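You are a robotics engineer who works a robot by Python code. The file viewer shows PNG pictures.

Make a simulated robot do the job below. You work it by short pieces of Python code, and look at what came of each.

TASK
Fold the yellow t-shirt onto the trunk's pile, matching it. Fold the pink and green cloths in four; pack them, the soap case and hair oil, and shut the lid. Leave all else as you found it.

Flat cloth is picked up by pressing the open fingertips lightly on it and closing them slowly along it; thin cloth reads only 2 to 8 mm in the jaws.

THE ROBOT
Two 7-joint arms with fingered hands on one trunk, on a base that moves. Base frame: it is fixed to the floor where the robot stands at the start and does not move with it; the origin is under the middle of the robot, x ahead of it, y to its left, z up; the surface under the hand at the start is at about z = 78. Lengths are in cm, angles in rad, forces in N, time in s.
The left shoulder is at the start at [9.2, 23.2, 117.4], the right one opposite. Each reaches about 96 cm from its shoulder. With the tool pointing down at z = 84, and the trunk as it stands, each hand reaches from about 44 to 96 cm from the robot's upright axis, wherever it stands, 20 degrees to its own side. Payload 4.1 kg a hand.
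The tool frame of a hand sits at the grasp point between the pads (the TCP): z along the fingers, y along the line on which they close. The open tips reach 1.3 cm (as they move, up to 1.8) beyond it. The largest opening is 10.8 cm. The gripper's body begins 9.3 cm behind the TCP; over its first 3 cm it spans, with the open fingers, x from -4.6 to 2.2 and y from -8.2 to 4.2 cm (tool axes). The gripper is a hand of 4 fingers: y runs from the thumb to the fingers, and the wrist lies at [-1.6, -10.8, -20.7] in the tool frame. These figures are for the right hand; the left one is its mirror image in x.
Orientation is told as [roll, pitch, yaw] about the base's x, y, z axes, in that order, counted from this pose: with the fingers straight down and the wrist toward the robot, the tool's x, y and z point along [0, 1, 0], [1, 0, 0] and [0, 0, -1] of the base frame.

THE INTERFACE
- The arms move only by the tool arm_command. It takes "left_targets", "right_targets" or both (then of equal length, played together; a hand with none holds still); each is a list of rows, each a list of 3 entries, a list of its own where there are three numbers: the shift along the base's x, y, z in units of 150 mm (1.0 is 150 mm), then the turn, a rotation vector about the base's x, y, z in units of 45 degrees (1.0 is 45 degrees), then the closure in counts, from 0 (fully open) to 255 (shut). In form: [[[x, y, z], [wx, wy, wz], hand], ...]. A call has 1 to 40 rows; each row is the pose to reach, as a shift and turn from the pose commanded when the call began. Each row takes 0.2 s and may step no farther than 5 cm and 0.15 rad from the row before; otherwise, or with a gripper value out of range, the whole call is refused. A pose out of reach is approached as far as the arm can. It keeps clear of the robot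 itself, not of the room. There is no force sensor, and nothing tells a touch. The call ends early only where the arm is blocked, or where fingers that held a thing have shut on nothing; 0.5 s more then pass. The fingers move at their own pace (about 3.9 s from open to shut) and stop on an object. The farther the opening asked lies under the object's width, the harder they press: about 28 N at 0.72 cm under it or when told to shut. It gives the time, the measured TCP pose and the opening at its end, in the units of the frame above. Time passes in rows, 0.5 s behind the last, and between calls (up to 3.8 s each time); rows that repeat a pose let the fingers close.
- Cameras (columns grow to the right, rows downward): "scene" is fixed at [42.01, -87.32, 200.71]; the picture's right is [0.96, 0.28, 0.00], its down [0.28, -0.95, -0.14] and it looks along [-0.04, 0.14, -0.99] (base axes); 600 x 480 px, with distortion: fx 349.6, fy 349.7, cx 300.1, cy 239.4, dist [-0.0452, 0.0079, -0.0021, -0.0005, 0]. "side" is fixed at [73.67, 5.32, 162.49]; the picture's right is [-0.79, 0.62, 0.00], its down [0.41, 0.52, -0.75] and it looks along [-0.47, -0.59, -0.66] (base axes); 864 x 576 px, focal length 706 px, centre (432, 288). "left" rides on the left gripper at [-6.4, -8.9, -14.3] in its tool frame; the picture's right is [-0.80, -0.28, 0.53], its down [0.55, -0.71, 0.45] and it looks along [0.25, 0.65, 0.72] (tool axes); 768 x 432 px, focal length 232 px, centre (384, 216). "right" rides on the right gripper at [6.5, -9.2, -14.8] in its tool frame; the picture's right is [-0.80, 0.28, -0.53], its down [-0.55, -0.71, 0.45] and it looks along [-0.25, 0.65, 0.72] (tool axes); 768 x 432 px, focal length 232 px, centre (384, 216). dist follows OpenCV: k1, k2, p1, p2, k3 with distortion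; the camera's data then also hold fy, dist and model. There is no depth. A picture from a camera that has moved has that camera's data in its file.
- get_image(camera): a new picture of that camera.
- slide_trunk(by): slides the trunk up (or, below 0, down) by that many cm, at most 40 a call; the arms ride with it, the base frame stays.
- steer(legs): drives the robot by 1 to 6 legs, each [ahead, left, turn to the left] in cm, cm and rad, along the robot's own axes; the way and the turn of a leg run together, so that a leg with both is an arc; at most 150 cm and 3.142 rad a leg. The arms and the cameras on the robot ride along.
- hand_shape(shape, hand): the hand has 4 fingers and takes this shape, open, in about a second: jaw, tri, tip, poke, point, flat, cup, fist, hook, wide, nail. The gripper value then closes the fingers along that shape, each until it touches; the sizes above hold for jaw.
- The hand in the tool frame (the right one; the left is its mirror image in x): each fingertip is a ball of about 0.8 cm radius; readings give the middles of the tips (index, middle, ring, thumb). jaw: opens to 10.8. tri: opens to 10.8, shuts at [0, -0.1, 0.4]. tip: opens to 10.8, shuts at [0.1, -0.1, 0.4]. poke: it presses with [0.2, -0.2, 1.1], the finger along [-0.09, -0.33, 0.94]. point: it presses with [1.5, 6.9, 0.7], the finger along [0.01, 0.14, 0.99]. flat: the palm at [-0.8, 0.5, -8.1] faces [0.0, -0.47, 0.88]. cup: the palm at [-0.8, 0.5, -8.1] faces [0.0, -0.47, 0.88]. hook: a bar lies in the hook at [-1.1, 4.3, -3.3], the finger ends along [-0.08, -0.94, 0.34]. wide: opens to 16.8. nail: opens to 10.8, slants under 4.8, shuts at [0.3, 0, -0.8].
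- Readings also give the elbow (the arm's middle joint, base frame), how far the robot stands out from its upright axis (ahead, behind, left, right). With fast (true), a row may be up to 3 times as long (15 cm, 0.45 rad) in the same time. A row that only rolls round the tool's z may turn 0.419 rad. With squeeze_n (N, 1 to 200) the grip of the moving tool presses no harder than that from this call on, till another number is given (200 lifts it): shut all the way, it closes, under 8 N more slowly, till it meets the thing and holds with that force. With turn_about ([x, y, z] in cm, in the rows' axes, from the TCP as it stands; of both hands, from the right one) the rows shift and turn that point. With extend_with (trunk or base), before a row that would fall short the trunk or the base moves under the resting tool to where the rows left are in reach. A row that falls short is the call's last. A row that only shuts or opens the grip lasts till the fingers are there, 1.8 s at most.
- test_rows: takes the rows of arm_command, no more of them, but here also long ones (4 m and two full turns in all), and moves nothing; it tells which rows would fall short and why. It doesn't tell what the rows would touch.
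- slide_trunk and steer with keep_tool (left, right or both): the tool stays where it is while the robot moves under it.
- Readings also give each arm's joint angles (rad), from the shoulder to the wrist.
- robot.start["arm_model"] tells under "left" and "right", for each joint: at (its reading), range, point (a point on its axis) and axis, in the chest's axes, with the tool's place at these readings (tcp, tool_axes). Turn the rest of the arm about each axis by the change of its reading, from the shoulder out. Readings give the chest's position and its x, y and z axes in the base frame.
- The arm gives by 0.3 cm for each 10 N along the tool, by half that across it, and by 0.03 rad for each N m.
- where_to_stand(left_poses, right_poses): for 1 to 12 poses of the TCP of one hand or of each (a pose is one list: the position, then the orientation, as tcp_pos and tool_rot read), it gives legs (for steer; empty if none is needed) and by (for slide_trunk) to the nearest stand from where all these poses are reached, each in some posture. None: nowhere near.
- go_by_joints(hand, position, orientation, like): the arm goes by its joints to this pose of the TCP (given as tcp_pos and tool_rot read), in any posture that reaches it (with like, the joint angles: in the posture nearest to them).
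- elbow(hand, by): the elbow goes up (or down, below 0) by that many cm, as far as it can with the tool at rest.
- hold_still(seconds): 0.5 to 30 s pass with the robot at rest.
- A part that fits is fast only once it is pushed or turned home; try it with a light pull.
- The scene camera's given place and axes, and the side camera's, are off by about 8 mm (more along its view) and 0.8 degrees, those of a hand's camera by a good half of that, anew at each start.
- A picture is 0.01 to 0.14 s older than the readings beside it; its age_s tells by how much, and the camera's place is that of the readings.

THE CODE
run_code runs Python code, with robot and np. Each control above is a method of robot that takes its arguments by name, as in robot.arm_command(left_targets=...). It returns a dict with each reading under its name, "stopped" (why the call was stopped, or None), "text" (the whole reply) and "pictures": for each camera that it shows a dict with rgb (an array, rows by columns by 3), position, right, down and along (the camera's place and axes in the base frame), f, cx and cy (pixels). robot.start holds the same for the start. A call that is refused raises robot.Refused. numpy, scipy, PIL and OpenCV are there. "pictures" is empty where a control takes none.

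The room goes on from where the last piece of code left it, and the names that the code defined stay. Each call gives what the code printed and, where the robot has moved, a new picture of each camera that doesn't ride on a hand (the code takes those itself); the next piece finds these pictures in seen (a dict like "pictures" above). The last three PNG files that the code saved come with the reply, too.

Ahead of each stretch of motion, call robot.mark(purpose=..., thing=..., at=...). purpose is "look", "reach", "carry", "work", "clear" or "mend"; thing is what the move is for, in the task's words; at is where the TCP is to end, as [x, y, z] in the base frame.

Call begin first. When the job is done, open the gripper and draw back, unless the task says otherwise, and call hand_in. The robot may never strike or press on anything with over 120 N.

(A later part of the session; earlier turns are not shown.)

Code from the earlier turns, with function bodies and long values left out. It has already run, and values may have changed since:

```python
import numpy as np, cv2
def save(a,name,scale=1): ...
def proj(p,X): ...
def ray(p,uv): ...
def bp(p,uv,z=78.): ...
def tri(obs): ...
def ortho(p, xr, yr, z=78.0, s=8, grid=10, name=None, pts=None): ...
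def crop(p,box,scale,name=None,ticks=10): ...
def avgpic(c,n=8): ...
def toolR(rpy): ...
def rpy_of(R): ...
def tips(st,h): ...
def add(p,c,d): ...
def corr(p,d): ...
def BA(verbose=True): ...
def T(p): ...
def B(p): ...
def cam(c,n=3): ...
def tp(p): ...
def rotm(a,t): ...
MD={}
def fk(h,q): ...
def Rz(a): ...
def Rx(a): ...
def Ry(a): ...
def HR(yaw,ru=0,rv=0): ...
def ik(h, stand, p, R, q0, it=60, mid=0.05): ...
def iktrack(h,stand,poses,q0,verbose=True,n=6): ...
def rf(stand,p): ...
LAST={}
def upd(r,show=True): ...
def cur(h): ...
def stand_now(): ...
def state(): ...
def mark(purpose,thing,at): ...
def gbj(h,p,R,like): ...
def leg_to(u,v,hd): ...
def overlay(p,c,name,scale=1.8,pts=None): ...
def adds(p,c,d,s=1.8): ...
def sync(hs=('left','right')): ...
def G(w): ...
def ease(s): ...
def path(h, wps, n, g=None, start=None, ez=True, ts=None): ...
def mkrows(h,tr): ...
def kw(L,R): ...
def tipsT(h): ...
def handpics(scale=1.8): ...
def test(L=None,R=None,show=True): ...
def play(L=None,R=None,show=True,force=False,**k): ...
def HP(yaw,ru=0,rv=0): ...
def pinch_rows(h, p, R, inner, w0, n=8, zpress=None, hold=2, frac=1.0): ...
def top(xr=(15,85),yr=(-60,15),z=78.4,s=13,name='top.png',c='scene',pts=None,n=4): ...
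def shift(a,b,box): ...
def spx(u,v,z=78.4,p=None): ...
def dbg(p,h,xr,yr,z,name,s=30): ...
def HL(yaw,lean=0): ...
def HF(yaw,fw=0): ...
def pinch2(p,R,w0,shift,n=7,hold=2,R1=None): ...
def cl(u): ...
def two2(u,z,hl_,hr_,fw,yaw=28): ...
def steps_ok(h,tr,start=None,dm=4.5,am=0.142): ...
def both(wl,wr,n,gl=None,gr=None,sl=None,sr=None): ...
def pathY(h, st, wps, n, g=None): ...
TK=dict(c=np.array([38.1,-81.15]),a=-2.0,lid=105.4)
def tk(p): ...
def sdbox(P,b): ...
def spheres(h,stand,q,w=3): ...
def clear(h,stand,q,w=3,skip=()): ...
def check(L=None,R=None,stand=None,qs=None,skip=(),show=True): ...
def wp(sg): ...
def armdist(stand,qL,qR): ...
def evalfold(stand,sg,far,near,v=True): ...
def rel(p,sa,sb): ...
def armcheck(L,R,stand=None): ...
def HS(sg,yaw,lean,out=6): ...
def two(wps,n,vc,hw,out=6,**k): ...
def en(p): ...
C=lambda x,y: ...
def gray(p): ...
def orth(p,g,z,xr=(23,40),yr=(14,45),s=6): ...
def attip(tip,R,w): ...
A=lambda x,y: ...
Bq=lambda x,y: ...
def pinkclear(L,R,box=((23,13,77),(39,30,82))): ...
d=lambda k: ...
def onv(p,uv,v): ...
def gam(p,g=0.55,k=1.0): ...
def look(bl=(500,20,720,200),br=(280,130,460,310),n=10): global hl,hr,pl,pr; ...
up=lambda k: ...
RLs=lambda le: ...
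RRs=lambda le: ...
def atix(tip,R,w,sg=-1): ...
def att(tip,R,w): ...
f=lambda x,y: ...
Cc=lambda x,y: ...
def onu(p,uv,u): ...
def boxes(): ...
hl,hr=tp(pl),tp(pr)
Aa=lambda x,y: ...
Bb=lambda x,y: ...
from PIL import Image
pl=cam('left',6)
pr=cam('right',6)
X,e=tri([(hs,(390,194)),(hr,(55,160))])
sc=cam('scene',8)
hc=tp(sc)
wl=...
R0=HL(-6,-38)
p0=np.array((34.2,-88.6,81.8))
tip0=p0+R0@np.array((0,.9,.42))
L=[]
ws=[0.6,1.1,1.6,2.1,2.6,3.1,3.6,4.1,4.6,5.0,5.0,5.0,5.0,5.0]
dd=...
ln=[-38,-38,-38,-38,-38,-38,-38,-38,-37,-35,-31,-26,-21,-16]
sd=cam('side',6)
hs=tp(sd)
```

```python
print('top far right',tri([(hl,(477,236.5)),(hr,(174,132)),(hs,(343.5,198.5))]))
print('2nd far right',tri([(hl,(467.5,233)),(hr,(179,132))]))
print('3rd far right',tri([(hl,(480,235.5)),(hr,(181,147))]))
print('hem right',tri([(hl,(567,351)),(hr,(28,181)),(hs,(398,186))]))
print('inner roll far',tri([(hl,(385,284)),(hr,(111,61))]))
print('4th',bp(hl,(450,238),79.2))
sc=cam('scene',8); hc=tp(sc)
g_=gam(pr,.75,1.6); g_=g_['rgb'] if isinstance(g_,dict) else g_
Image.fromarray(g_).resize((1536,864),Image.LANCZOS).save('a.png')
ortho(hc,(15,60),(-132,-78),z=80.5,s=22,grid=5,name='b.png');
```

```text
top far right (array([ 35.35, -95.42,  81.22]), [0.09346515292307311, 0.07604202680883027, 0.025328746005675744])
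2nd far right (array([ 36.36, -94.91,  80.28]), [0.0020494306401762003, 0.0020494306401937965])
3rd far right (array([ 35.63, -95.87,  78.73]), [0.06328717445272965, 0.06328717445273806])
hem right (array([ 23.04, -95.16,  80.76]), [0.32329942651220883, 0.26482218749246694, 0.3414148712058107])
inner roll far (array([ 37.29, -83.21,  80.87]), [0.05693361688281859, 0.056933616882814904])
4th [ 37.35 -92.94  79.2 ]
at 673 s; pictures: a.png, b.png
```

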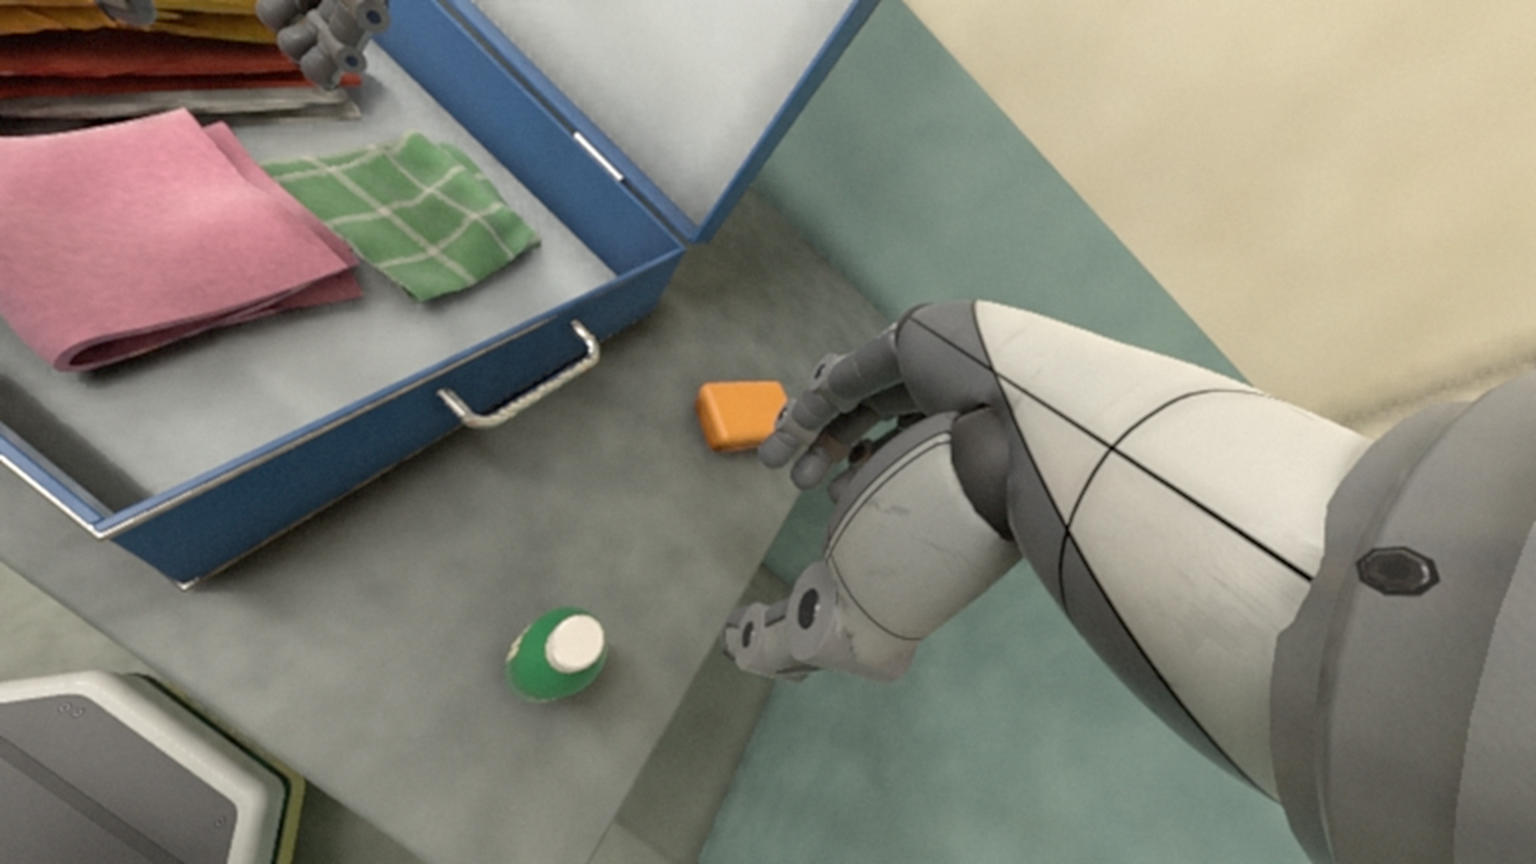

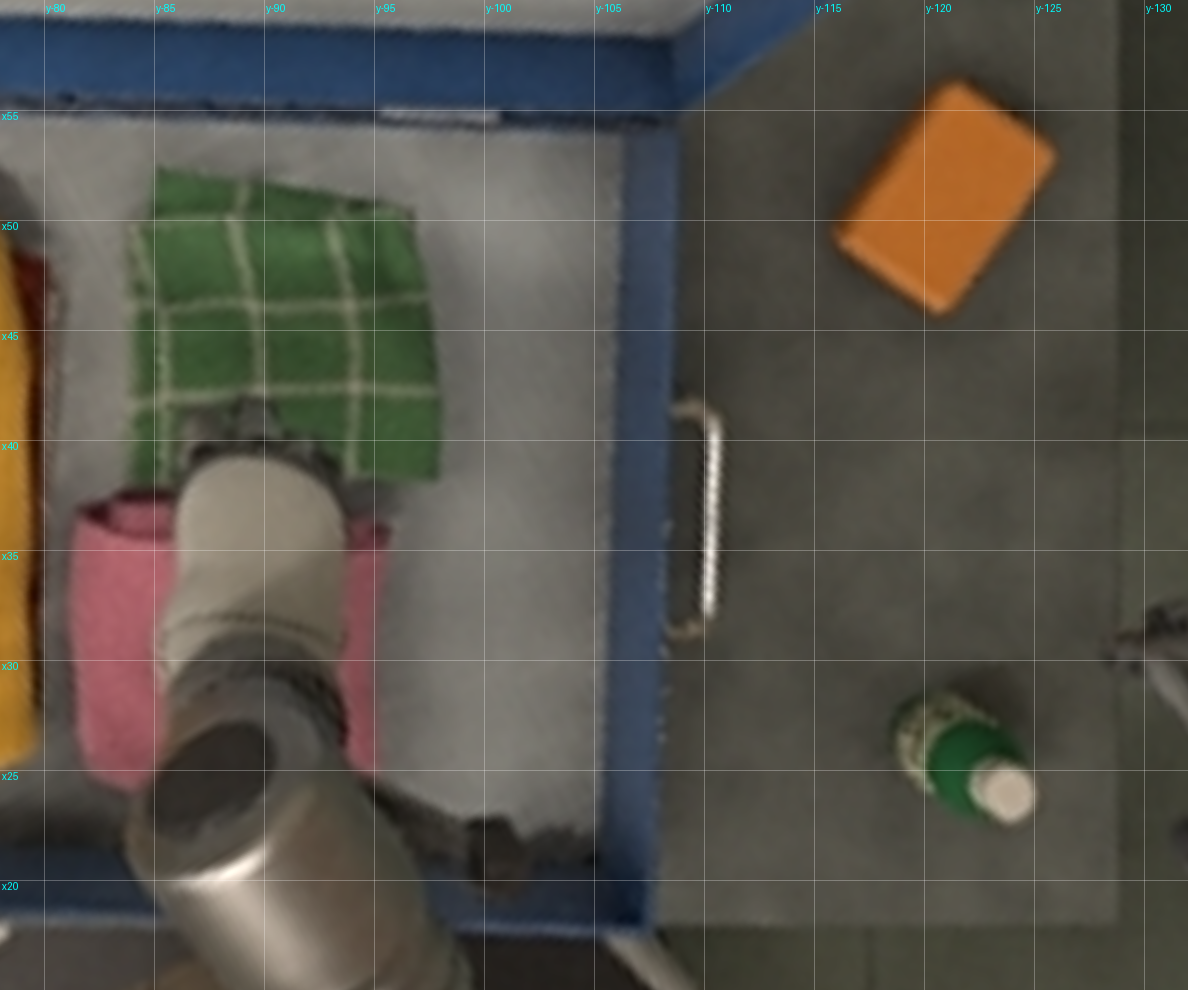

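```python
for v in(-82,-82.5,-83,-84): print(v,onv(hr,(92,54),v))
for u in (35,35.5,36): print(u,onu(hr,(92,54),u), onu(hs,(356,219),u))
crop(gam(pr,.8,1.5),(335,175,415,240),14,'a.png',ticks=10)
crop(gam(sc,.8,1.3),(120,340,235,420),11,'b.png',ticks=5)
crop(gam(pr,.8,1.5),(240,290,320,360),13,'c.png',ticks=10)
```

```text
-82 [ 36.32 -82.    80.94]
-82.5 [ 36.1  -82.5   81.36]
-83 [ 35.89 -83.    81.77]
-84 [ 35.45 -84.    82.61]
35 [ 35.   -85.03  83.46] [ 35.  -89.5  79.8]
35.5 [ 35.5  -83.88  82.51] [ 35.5  -87.93  80.97]
36 [ 36.   -82.74  81.55] [ 36.   -86.37  82.15]
at 673 s; pictures: a.png, b.png, c.png
```

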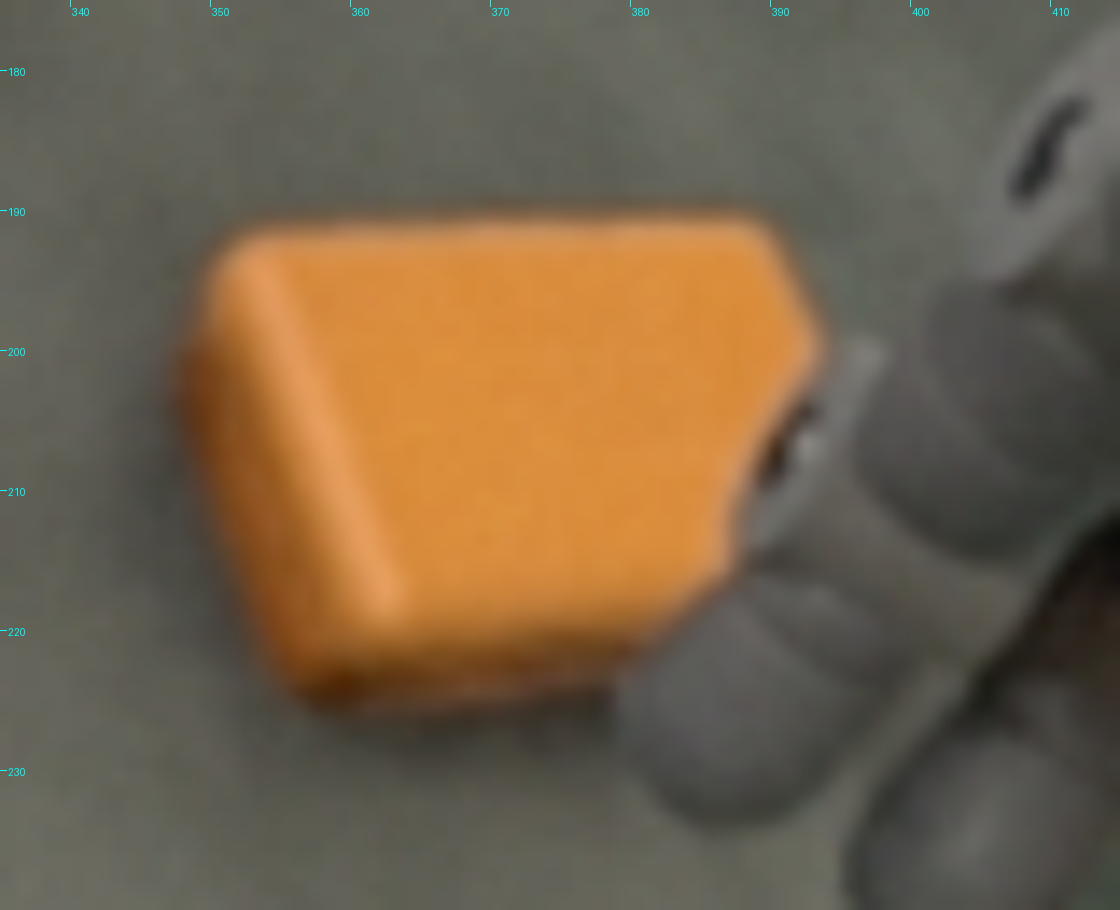

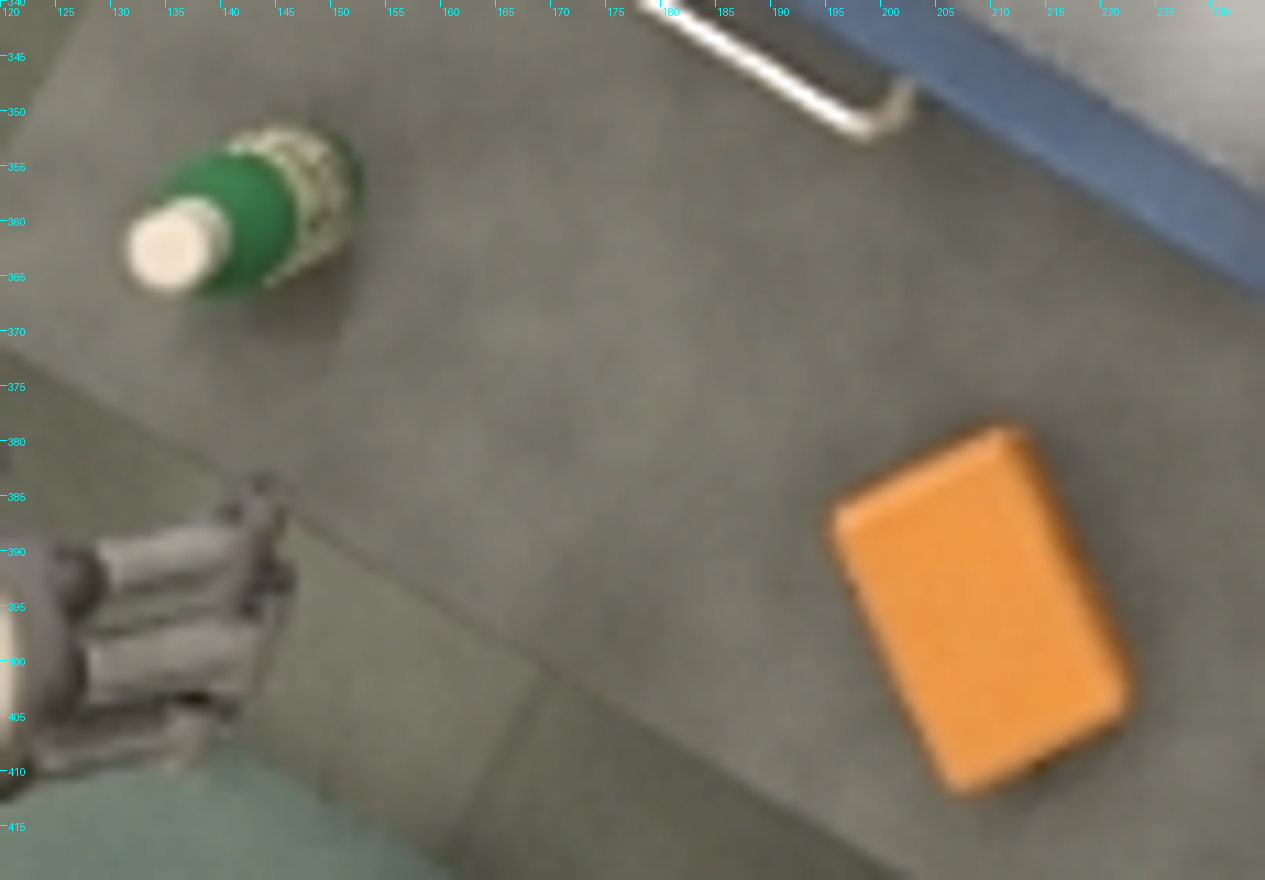

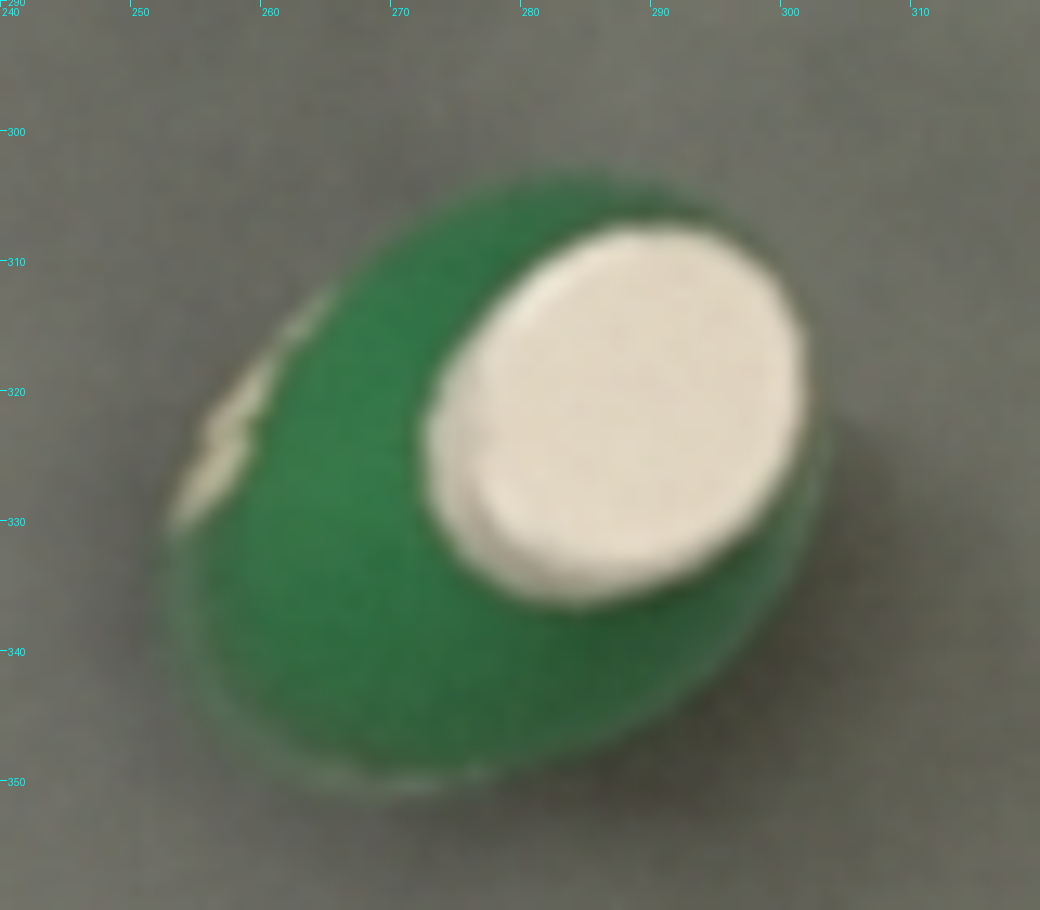

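```python
print('soap near-left top',tri([(hr,(352.5,192)),(hc,(211.3,379.8))]))
print('soap near-right top',tri([(hr,(362,221)),(hc,(195.8,387.3))]))
print('soap far-left top',tri([(hr,(389,190.8)),(hc,(222.3,404))]))
for z in (80.5,81): print(z,[bp(hc,uv,z).round(1) for uv in[(211.6,378.6),(194.6,387),(206.8,413),(223.3,404.6)]],[bp(hr,uv,z).round(1) for uv in[(351,191),(361.5,222),(389.5,190)]])
print('cap top',tri([(hr,(289,320.3)),(hc,(135.2,362.4)),(hs,(341.3,109.2))]), bp(hr,(289,320.3),87))
st=stand_now(); q0=LAST['right_joint angles']; print(MD['right']['rg'].round(2))
for yaw,lean in[(-35,0),(-35,10),(-35,-10)]:
    print(yaw,lean); o=iktrack('right',st,[((45,-121,92),HL(yaw+10,lean)),((51,-121,80),HL(yaw,lean)),((48,-118,92),HL(yaw+10,lean)),((40,-101,92),HL(-2,0)),((29,-100,80.4),HL(-2,0))],q0)
    print([clear('right',st,x[0],10) for x in o])
```

```text
soap near-left top (array([  49.21, -116.33,   80.74]), [0.11003578452189841, 0.11003578452188258])
soap near-right top (array([  45.86, -120.99,   80.55]), [0.11725651670058808, 0.11725651670059772])
soap far-left top (array([  56.23, -121.28,   80.88]), [0.10177517720415398, 0.1017751772041459])
80.5 [array([  49.1, -115.9,   80.5]), array([  45.4, -121. ,   80.5]), array([  53.1, -126.3,   80.5]), array([  56.6, -121.3,   80.5])] [array([  49.4, -116.1,   80.5]), array([  45.7, -121.2,   80.5]), array([  57. , -121.4,   80.5])]
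81 [array([  49.1, -115.8,   81. ]), array([  45.5, -120.8,   81. ]), array([  53.1, -126.1,   81. ]), array([  56.6, -121.1,   81. ])] [array([  49. , -116.1,   81. ]), array([  45.3, -121.1,   81. ]), array([  56.4, -121.3,   81. ])]
cap top (array([  25.86, -121.29,   86.99]), [0.055556273091555336, 0.08017565904382233, 0.11169178241272198]) [  25.81 -121.31   87.  ]
[[-1.15  2.97]
 [-0.4   2.57]
 [-2.57  2.57]
 [ 0.03  2.51]
 [-2.86  2.86]
 [-2.01  2.01]
 [-3.    3.  ]]
-35 0
right [  45. -121.   92.] err 0.00 margin 0.56 q [ 0.71  0.76 -1.17  1.83  0.29 -1.45  1.68] elbow [  14. -145.  116.]
right [  51. -121.   80.] err 0.00 margin 0.78 q [ 0.71  0.49 -1.21  1.25  0.23 -1.22  1.77] elbow [  16. -136.  111.]
right [  48. -118.   92.] err 0.00 margin 0.55 q [ 0.75  0.65 -1.15  1.71  0.3  -1.45  1.63] elbow [  16. -141.  115.]
right [  40. -101.   92.] err 0.00 margin 0.53 q [ 0.79  0.46 -1.32  1.83  0.22 -1.48  1.54] elbow [  18. -134.  113.]
right [  29.  -100.    80.4] err 0.00 margin 0.58 q [ 0.55  0.4  -1.49  1.77 -0.08 -1.43  1.68] elbow [  10. -134.  106.]
[(12.5, 'thumb', 'tright'), (6.7, 'cam', 'tright'), (10.0, 'thumb', 'tright'), (7.6, 'finger', 'tright'), (-0.3, 'thumb', 'front')]
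-35 10
right [  45. -121.   92.] err 0.00 margin 0.53 q [ 0.63  0.72 -1.18  1.83  0.03 -1.48  1.71] elbow [  12. -144.  113.]
right [  51. -121.   80.] err 0.00 margin 0.75 q [ 0.65  0.45 -1.2   1.23 -0.03 -1.26  1.85] elbow [  14. -135.  109.]
right [  48. -118.   92.] err 0.00 margin 0.53 q [ 0.66  0.6  -1.13  1.71  0.03 -1.47  1.65] elbow [  14. -140.  112.]
right [  40. -101.   92.] err 0.00 margin 0.51 q [ 0.72  0.43 -1.24  1.82  0.17 -1.5   1.46] elbow [  16. -133.  111.]
right [  29.  -100.    80.4] err 0.00 margin 0.58 q [ 0.49  0.38 -1.42  1.76 -0.12 -1.42  1.6 ] elbow [   8. -133.  104.]
[(11.8, 'thumb', 'tright'), (4.5, 'wrist', 'tright'), (9.2, 'thumb', 'tright'), (7.6, 'finger', 'tright'), (-0.3, 'thumb', 'front')]
-35 -10
right [  45. -121.   92.] err 0.00 margin 0.60 q [ 0.78  0.78 -1.17  1.79  0.55 -1.41  1.62] elbow [  16. -145.  118.]
right [  51. -121.   80.] err 0.00 margin 0.83 q [ 0.78  0.52 -1.23  1.22  0.49 -1.18  1.66] elbow [  18. -136.  113.]
right [  48. -118.   92.] err 0.00 margin 0.60 q [ 0.84  0.69 -1.17  1.67  0.57 -1.41  1.6 ] elbow [  18. -141.  118.]
right [  40. -101.   92.] err 0.00 margin 0.55 q [ 0.84  0.49 -1.39  1.84  0.25 -1.46  1.61] elbow [  19. -135.  114.]
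right [  29.  -100.    80.4] err 0.00 margin 0.58 q [ 0.6   0.42 -1.55  1.77 -0.05 -1.43  1.74] elbow [  12. -134.  107.]
[(13.2, 'thumb', 'tright'), (6.7, 'cam', 'lid'), (10.9, 'thumb', 'tright'), (7.6, 'finger', 'tright'), (-0.3, 'thumb', 'front')]
at 673 s; pictures: none, as the robot has not moved
```

```python
sd=cam('side',10); hs=tp(sd); sc=cam('scene',10); hc=tp(sc)
crop(gam(sd,.8,1.3),(105,0,175,110),10,'a.png',ticks=10)
crop(gam(sc,.8,1.1),(285,295,345,365),15,'b.png',ticks=5)
g_=gam(pl,.75,1.5); g_=g_['rgb'] if isinstance(g_,dict) else g_
Image.fromarray(g_).resize((1536,864),Image.LANCZOS).save('c.png')
def lidpt(r,n,a,dv=0): return tk((17.6,0,86.3))+Rz(TK['a'])@Ry(a)@np.array((-r,dv,n))
print(lidpt(38.2,1.9,105.4),lidpt(38.2,1.9,0))
for u0 in(-18,-24,-28):
    st=(u0,-98.7,-.9,136.1); print(u0)
    ps=[(lidpt(37,1.9,a),HL(-2,l)) for a,l in[(105.4,12),(80,22),(55,32),(30,42),(0,50)]]
    o=iktrack('left',st,ps,LAST['left_joint angles'])
```

```text
[ 67.66 -82.18 122.62] [ 17.51 -80.43  88.2 ]
-18
left [ 67.34 -82.17 121.47] err 0.00 margin 0.66 q [ 1.07  0.5  -0.56  1.38  0.46 -1.35  0.68] elbow [ 26. -66. 124.]
left [ 51.14 -81.61 123.07] err 0.00 margin 0.39 q [ 0.76  0.64 -0.54  2.12  0.27 -1.6   0.89] elbow [ 19. -58. 117.]
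left [ 36.04 -81.08 117.7 ] err 2.16 margin 0.02 q [ 0.32  0.53 -0.6   2.49 -0.23 -1.6   0.81] elbow [  5. -58. 105.]
left [ 24.62 -80.68 106.45] err 0.00 margin 0.07 q [-0.37  0.46 -0.68  2.45 -0.89 -0.85  0.97] elbow [-23. -60. 103.]
left [ 18.71 -80.47  88.2 ] err 0.00 margin 0.63 q [-0.52  0.53 -0.61  1.83 -2.   -0.67  2.28] elbow [-28. -58. 106.]
-24
left [ 67.34 -82.17 121.47] err 0.00 margin 0.84 q [ 1.2   0.43 -0.59  1.03  0.51 -1.17  0.58] elbow [ 22. -70. 128.]
left [ 51.14 -81.61 123.07] err 0.00 margin 0.53 q [ 0.83  0.6  -0.53  1.91  0.28 -1.47  0.83] elbow [ 15. -60. 118.]
left [ 36.04 -81.08 117.7 ] err 0.00 margin 0.13 q [ 0.45  0.66 -0.64  2.38 -0.12 -1.49  0.96] elbow [  3. -55. 109.]
left [ 24.62 -80.68 106.45] err 0.00 margin 0.16 q [-0.09  0.64 -0.78  2.36 -0.81 -1.04  1.18] elbow [-17. -54. 104.]
left [ 18.71 -80.47  88.2 ] err 0.00 margin 0.74 q [-0.31  0.6  -0.75  1.77 -1.74 -0.78  2.14] elbow [-26. -56. 104.]
-28
left [ 67.34 -82.17 121.47] err 0.00 margin 0.62 q [ 1.35  0.35 -0.63  0.66  0.59 -0.99  0.47] elbow [ 20. -74. 132.]
left [ 51.14 -81.61 123.07] err 0.00 margin 0.62 q [ 0.89  0.58 -0.54  1.76  0.3  -1.39  0.8 ] elbow [ 12. -61. 119.]
left [ 36.04 -81.08 117.7 ] err 0.00 margin 0.24 q [ 0.5   0.64 -0.61  2.27 -0.08 -1.42  0.94] elbow [  1. -56. 110.]
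left [ 24.62 -80.68 106.45] err 0.00 margin 0.23 q [-0.02  0.6  -0.72  2.29 -0.72 -1.01  1.14] elbow [-19. -55. 103.]
left [ 18.71 -80.47  88.2 ] err 0.00 margin 0.79 q [-0.27  0.53 -0.66  1.72 -1.74 -0.67  2.13] elbow [-28. -58. 103.]
at 673 s; pictures: a.png, b.png, c.png
```

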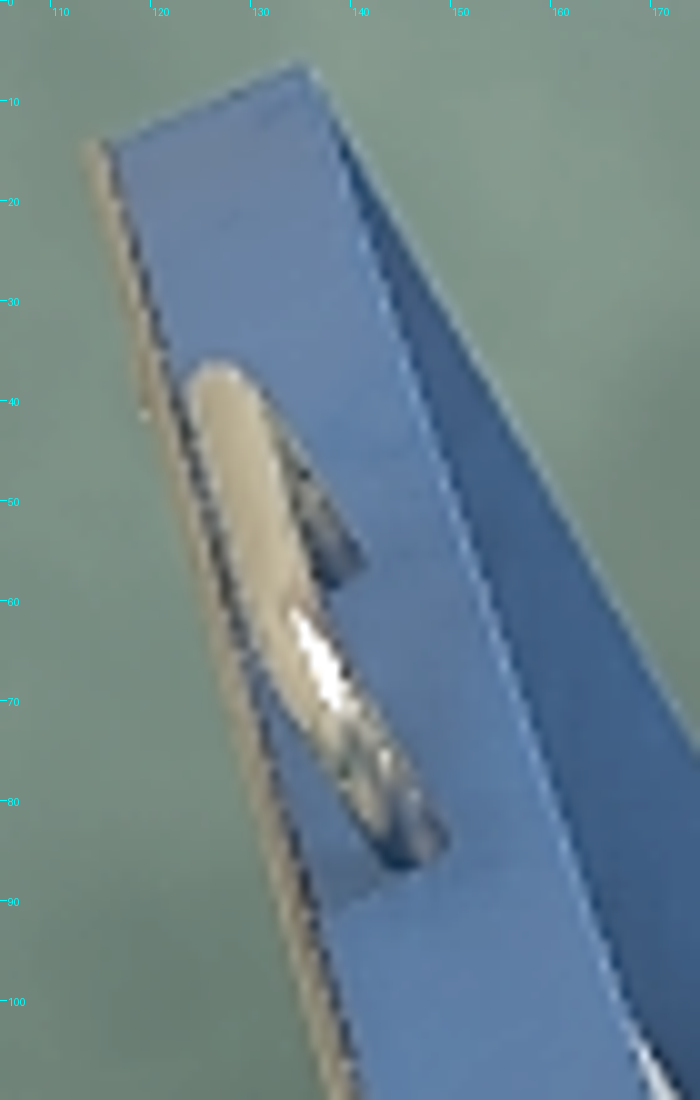

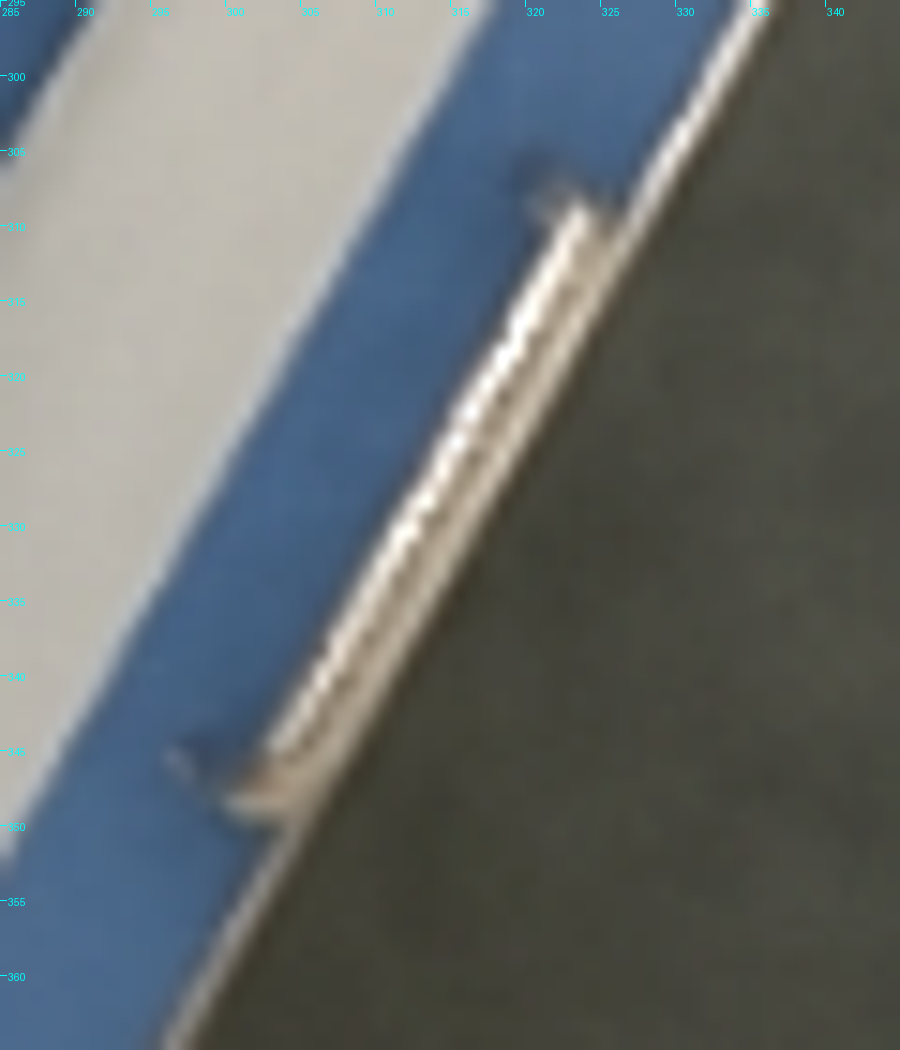

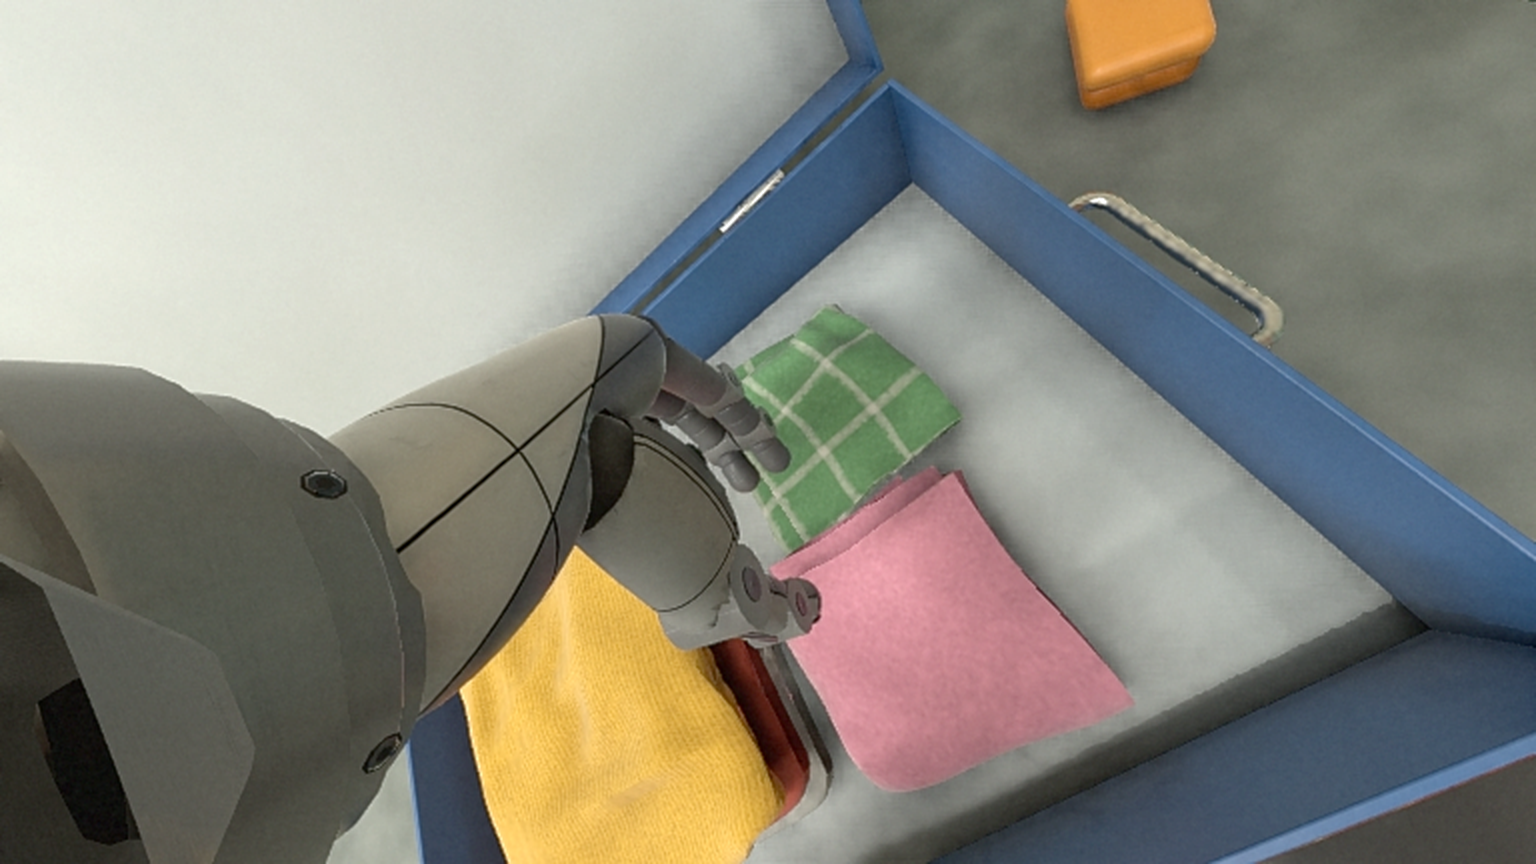

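```python
Rs=HL(-35.3,0); cs=np.array((51.1,-121.15,79.85)); ps=cs+Rs@np.array((.9,0,0))
wl=[((41,-84,106),HL(-4,-5)),((54,-79,124),HL(-2,12))]
wr=[((44,-121.5,94),HL(-18,0)),(ps+(0,0,4.6),Rs)]
L,R=both(wl,wr,15,gl=G(5),gr=0)
print(len(L),[r_[2] for r_ in R]); check(L,R); armcheck(L,R)
R=[(p,Rr,0) for p,Rr,g in R]
mark('reach','soap case',ps+(0,0,4.6))
r=play(L,R)
look((300,60,620,400),(250,150,470,380),n=8)
```

```text
15 [0, 0, 0, 0, 0, 0, 0, 0, 0, 0, 0, 0, 0, 0, 0]
 check left (9.0, 'finger', 'lid', 13) min|q6| 1.65 end q [ 0.86  0.62 -0.43  1.95  0.47 -1.68  0.77] elb [ 21. -59. 119.] err 0.0
 check right (7.0, 'elbow', 'endwall', 0) min|q6| 1.10 end q [ 0.76  0.54 -1.21  1.36  0.29 -1.32  1.76] elb [  17. -137.  113.] err 0.0
 arms (19.6, 'cam', 'cam', 3)
t 677.0 stopped None stand [-18.02 -98.7   -0.91 136.09]
  left [ 54.01 -79.01 123.95] rpy [ -0.2 -12.1  -1.9] w 4.96 q [ 0.84  0.59 -0.39  1.99  0.45 -1.72  0.74] elb [ 21. -60. 118.]
  right [  51.58 -120.36   84.47] rpy [ -0.2   0.2 -35.2] w 10.5 q [ 0.75  0.56 -1.21  1.42  0.28 -1.34  1.77] elb [  17. -138.  113.]
   left meas-cmd [ 0.01 -0.01 -0.05] tips [[-0.81, 3.19, 0.55], [0.99, 3.35, 0.42], [2.77, 3.24, 0.08], [0.23, -3.29, 0.31]]
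   right meas-cmd [-0.04  0.05  0.02] tips [[0.85, 6.16, 0.39], [-0.88, 6.04, 0.47], [-2.79, 6.16, 0.0], [-0.66, -6.11, 0.2]]
at 677 s; pictures: scene, side, a.png, b.png
```

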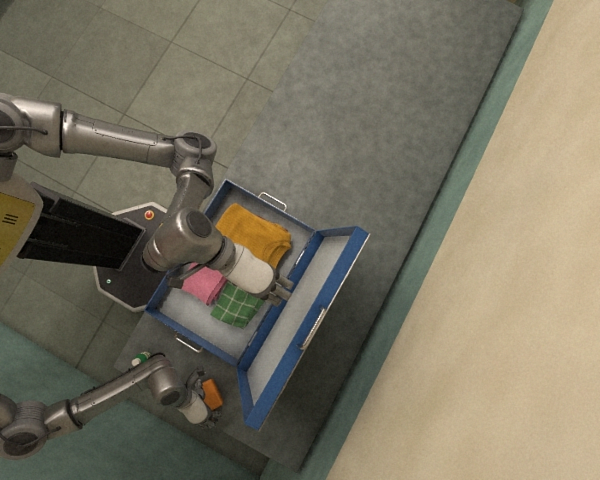

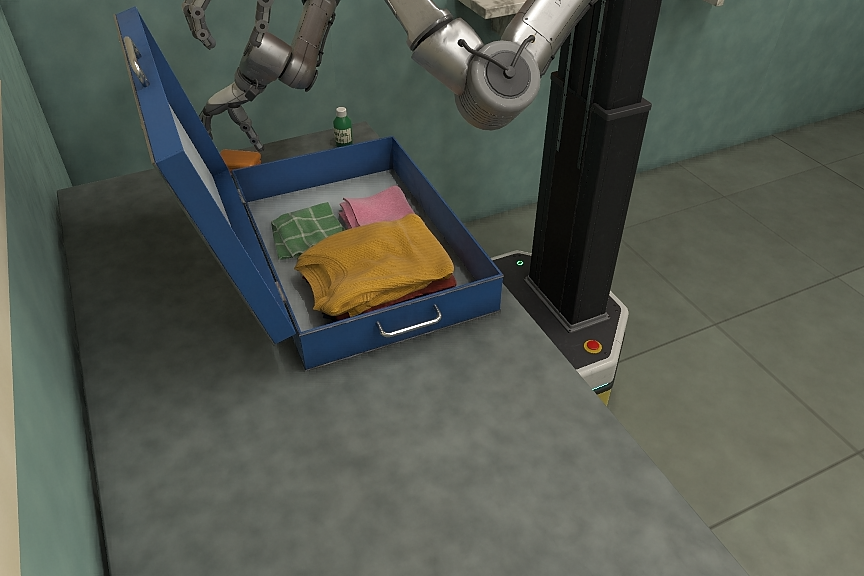

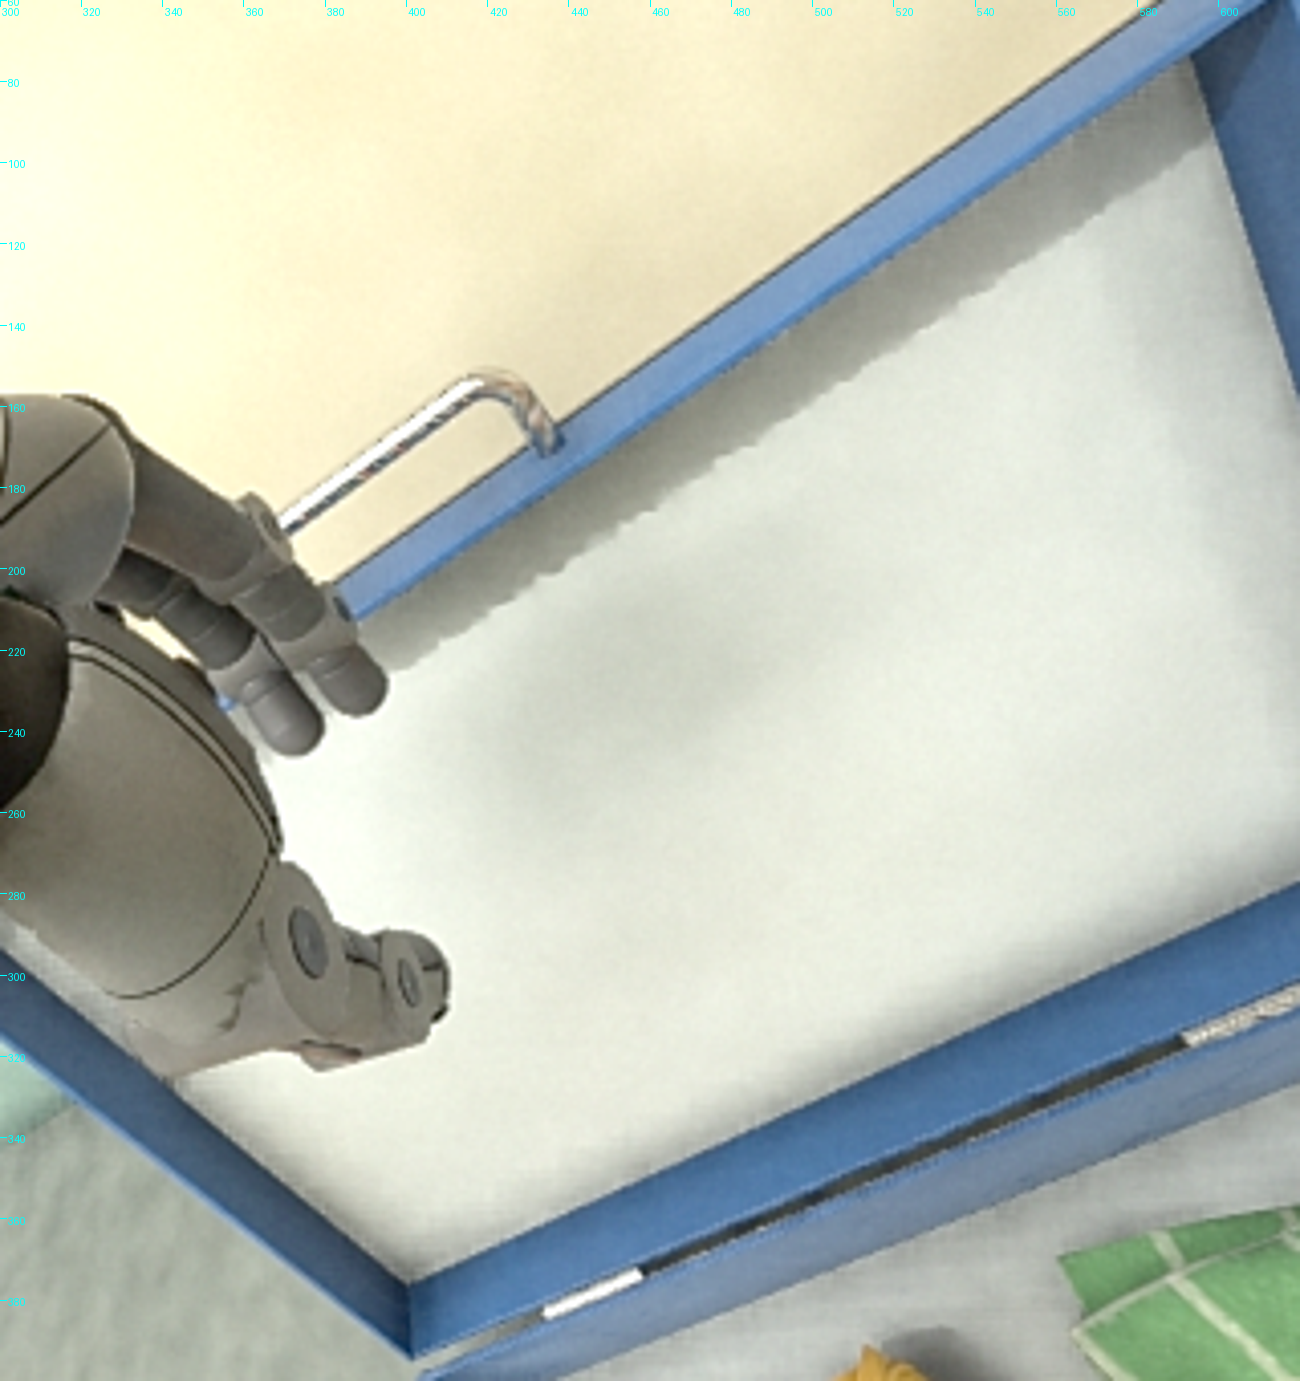

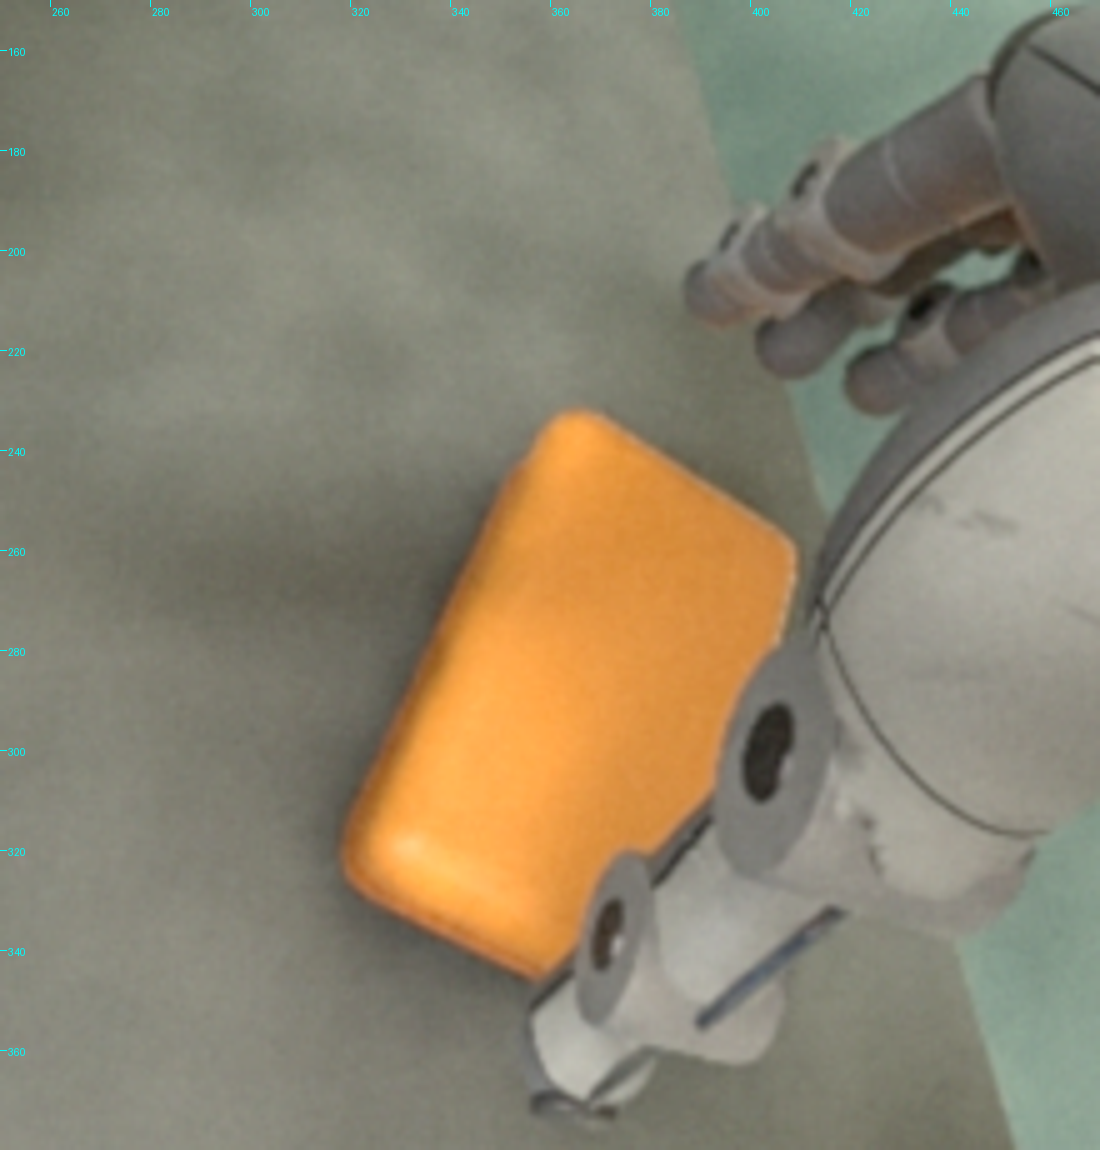

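```python
p,Rr=cur('right')
for nm,uv,z in[('far edge a',(372,233),80.7),('far edge b',(406,256),80.7),('near bottom a',(322,329),78.2),('near bottom b',(356,345),78.2),('near lid a',(324,329),79.5),('near lid b',(357,343),79.5),('left a',(353,243),78.3),('left b',(320,313),78.3),('right',(408,268),80.7)]:
    print(nm,(Rr.T@(bp(hr,uv,z)-p)).round(2))
t=np.array([[0.85,6.16,.39],[-.88,6.04,.47],[-2.79,6.16,0],[-.66,-6.11,.2]])
print(proj(hr,p+t@Rr.T).round(1))
```

```text
far edge a [0.87 4.89 3.75]
far edge b [-3.64  4.81  3.77]
near bottom a [ 0.89 -4.45  6.28]
near bottom b [-2.52 -4.4   6.29]
near lid a [ 1.1  -4.68  4.98]
near lid b [-1.98 -4.52  4.99]
left a [1.64 4.21 6.15]
left b [ 1.65 -3.45  6.17]
right [-4.24  3.64  3.78]
[[393.7 208.9]
 [407.  220. ]
 [425.2 227.6]
 [365.  356.5]]
at 677 s; pictures: none, as the robot has not moved
```

```python
pg=ps+Rs@np.array((-.25,.14,0))
R=[(pg+(0,0,dz),Rs,0) for dz in(3.6,2.4,1.3,.5,0,0)]
mark('reach','soap case',pg)
r=play(None,R,squeeze_n=12)
print(cur('right')[0]-pg)
if abs(cur('right')[0][2]-pg[2])<.2:
    r=play(None,[(pg,Rs,255)],squeeze_n=12)
look((300,60,620,400),(250,150,470,380),n=6)
import os; os.remove('a.png')
```

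```text
t 678.7 stopped None stand [-18.02 -98.7   -0.91 136.09]
  left [ 54.01 -78.99 123.95] rpy [ -0.2 -12.1  -1.9] w 4.96 q [ 0.84  0.59 -0.39  1.99  0.45 -1.72  0.74] elb [ 21. -60. 118.]
  right [  51.61 -120.6    79.88] rpy [ -0.2   0.3 -35.2] w 10.67 q [ 0.72  0.51 -1.23  1.27  0.24 -1.24  1.78] elb [  16. -136.  111.]
   right meas-cmd [0.02 0.1  0.03] tips [[0.85, 6.16, 0.39], [-0.88, 6.04, 0.47], [-2.79, 6.16, 0.0], [-0.8, -6.11, 0.18]]
[0.02 0.1  0.03]
t 680.4 stopped None stand [-18.02 -98.7   -0.91 136.09]
  left [ 54.01 -79.   123.95] rpy [ -0.2 -12.1  -1.9] w 4.96 q [ 0.84  0.59 -0.39  1.99  0.45 -1.72  0.74] elb [ 21. -60. 118.]
  right [  51.61 -120.6    79.86] rpy [ -0.1   0.3 -35.1] w 9.28 q [ 0.72  0.51 -1.23  1.27  0.24 -1.24  1.78] elb [  16. -136.  111.]
   right meas-cmd [0.02 0.1  0.01] tips [[0.92, 4.86, 0.41], [-0.99, 4.99, 0.38], [-2.84, 5.03, -0.01], [-0.7, -5.7, 0.31]]
at 680 s; pictures: scene, side, b.png
```

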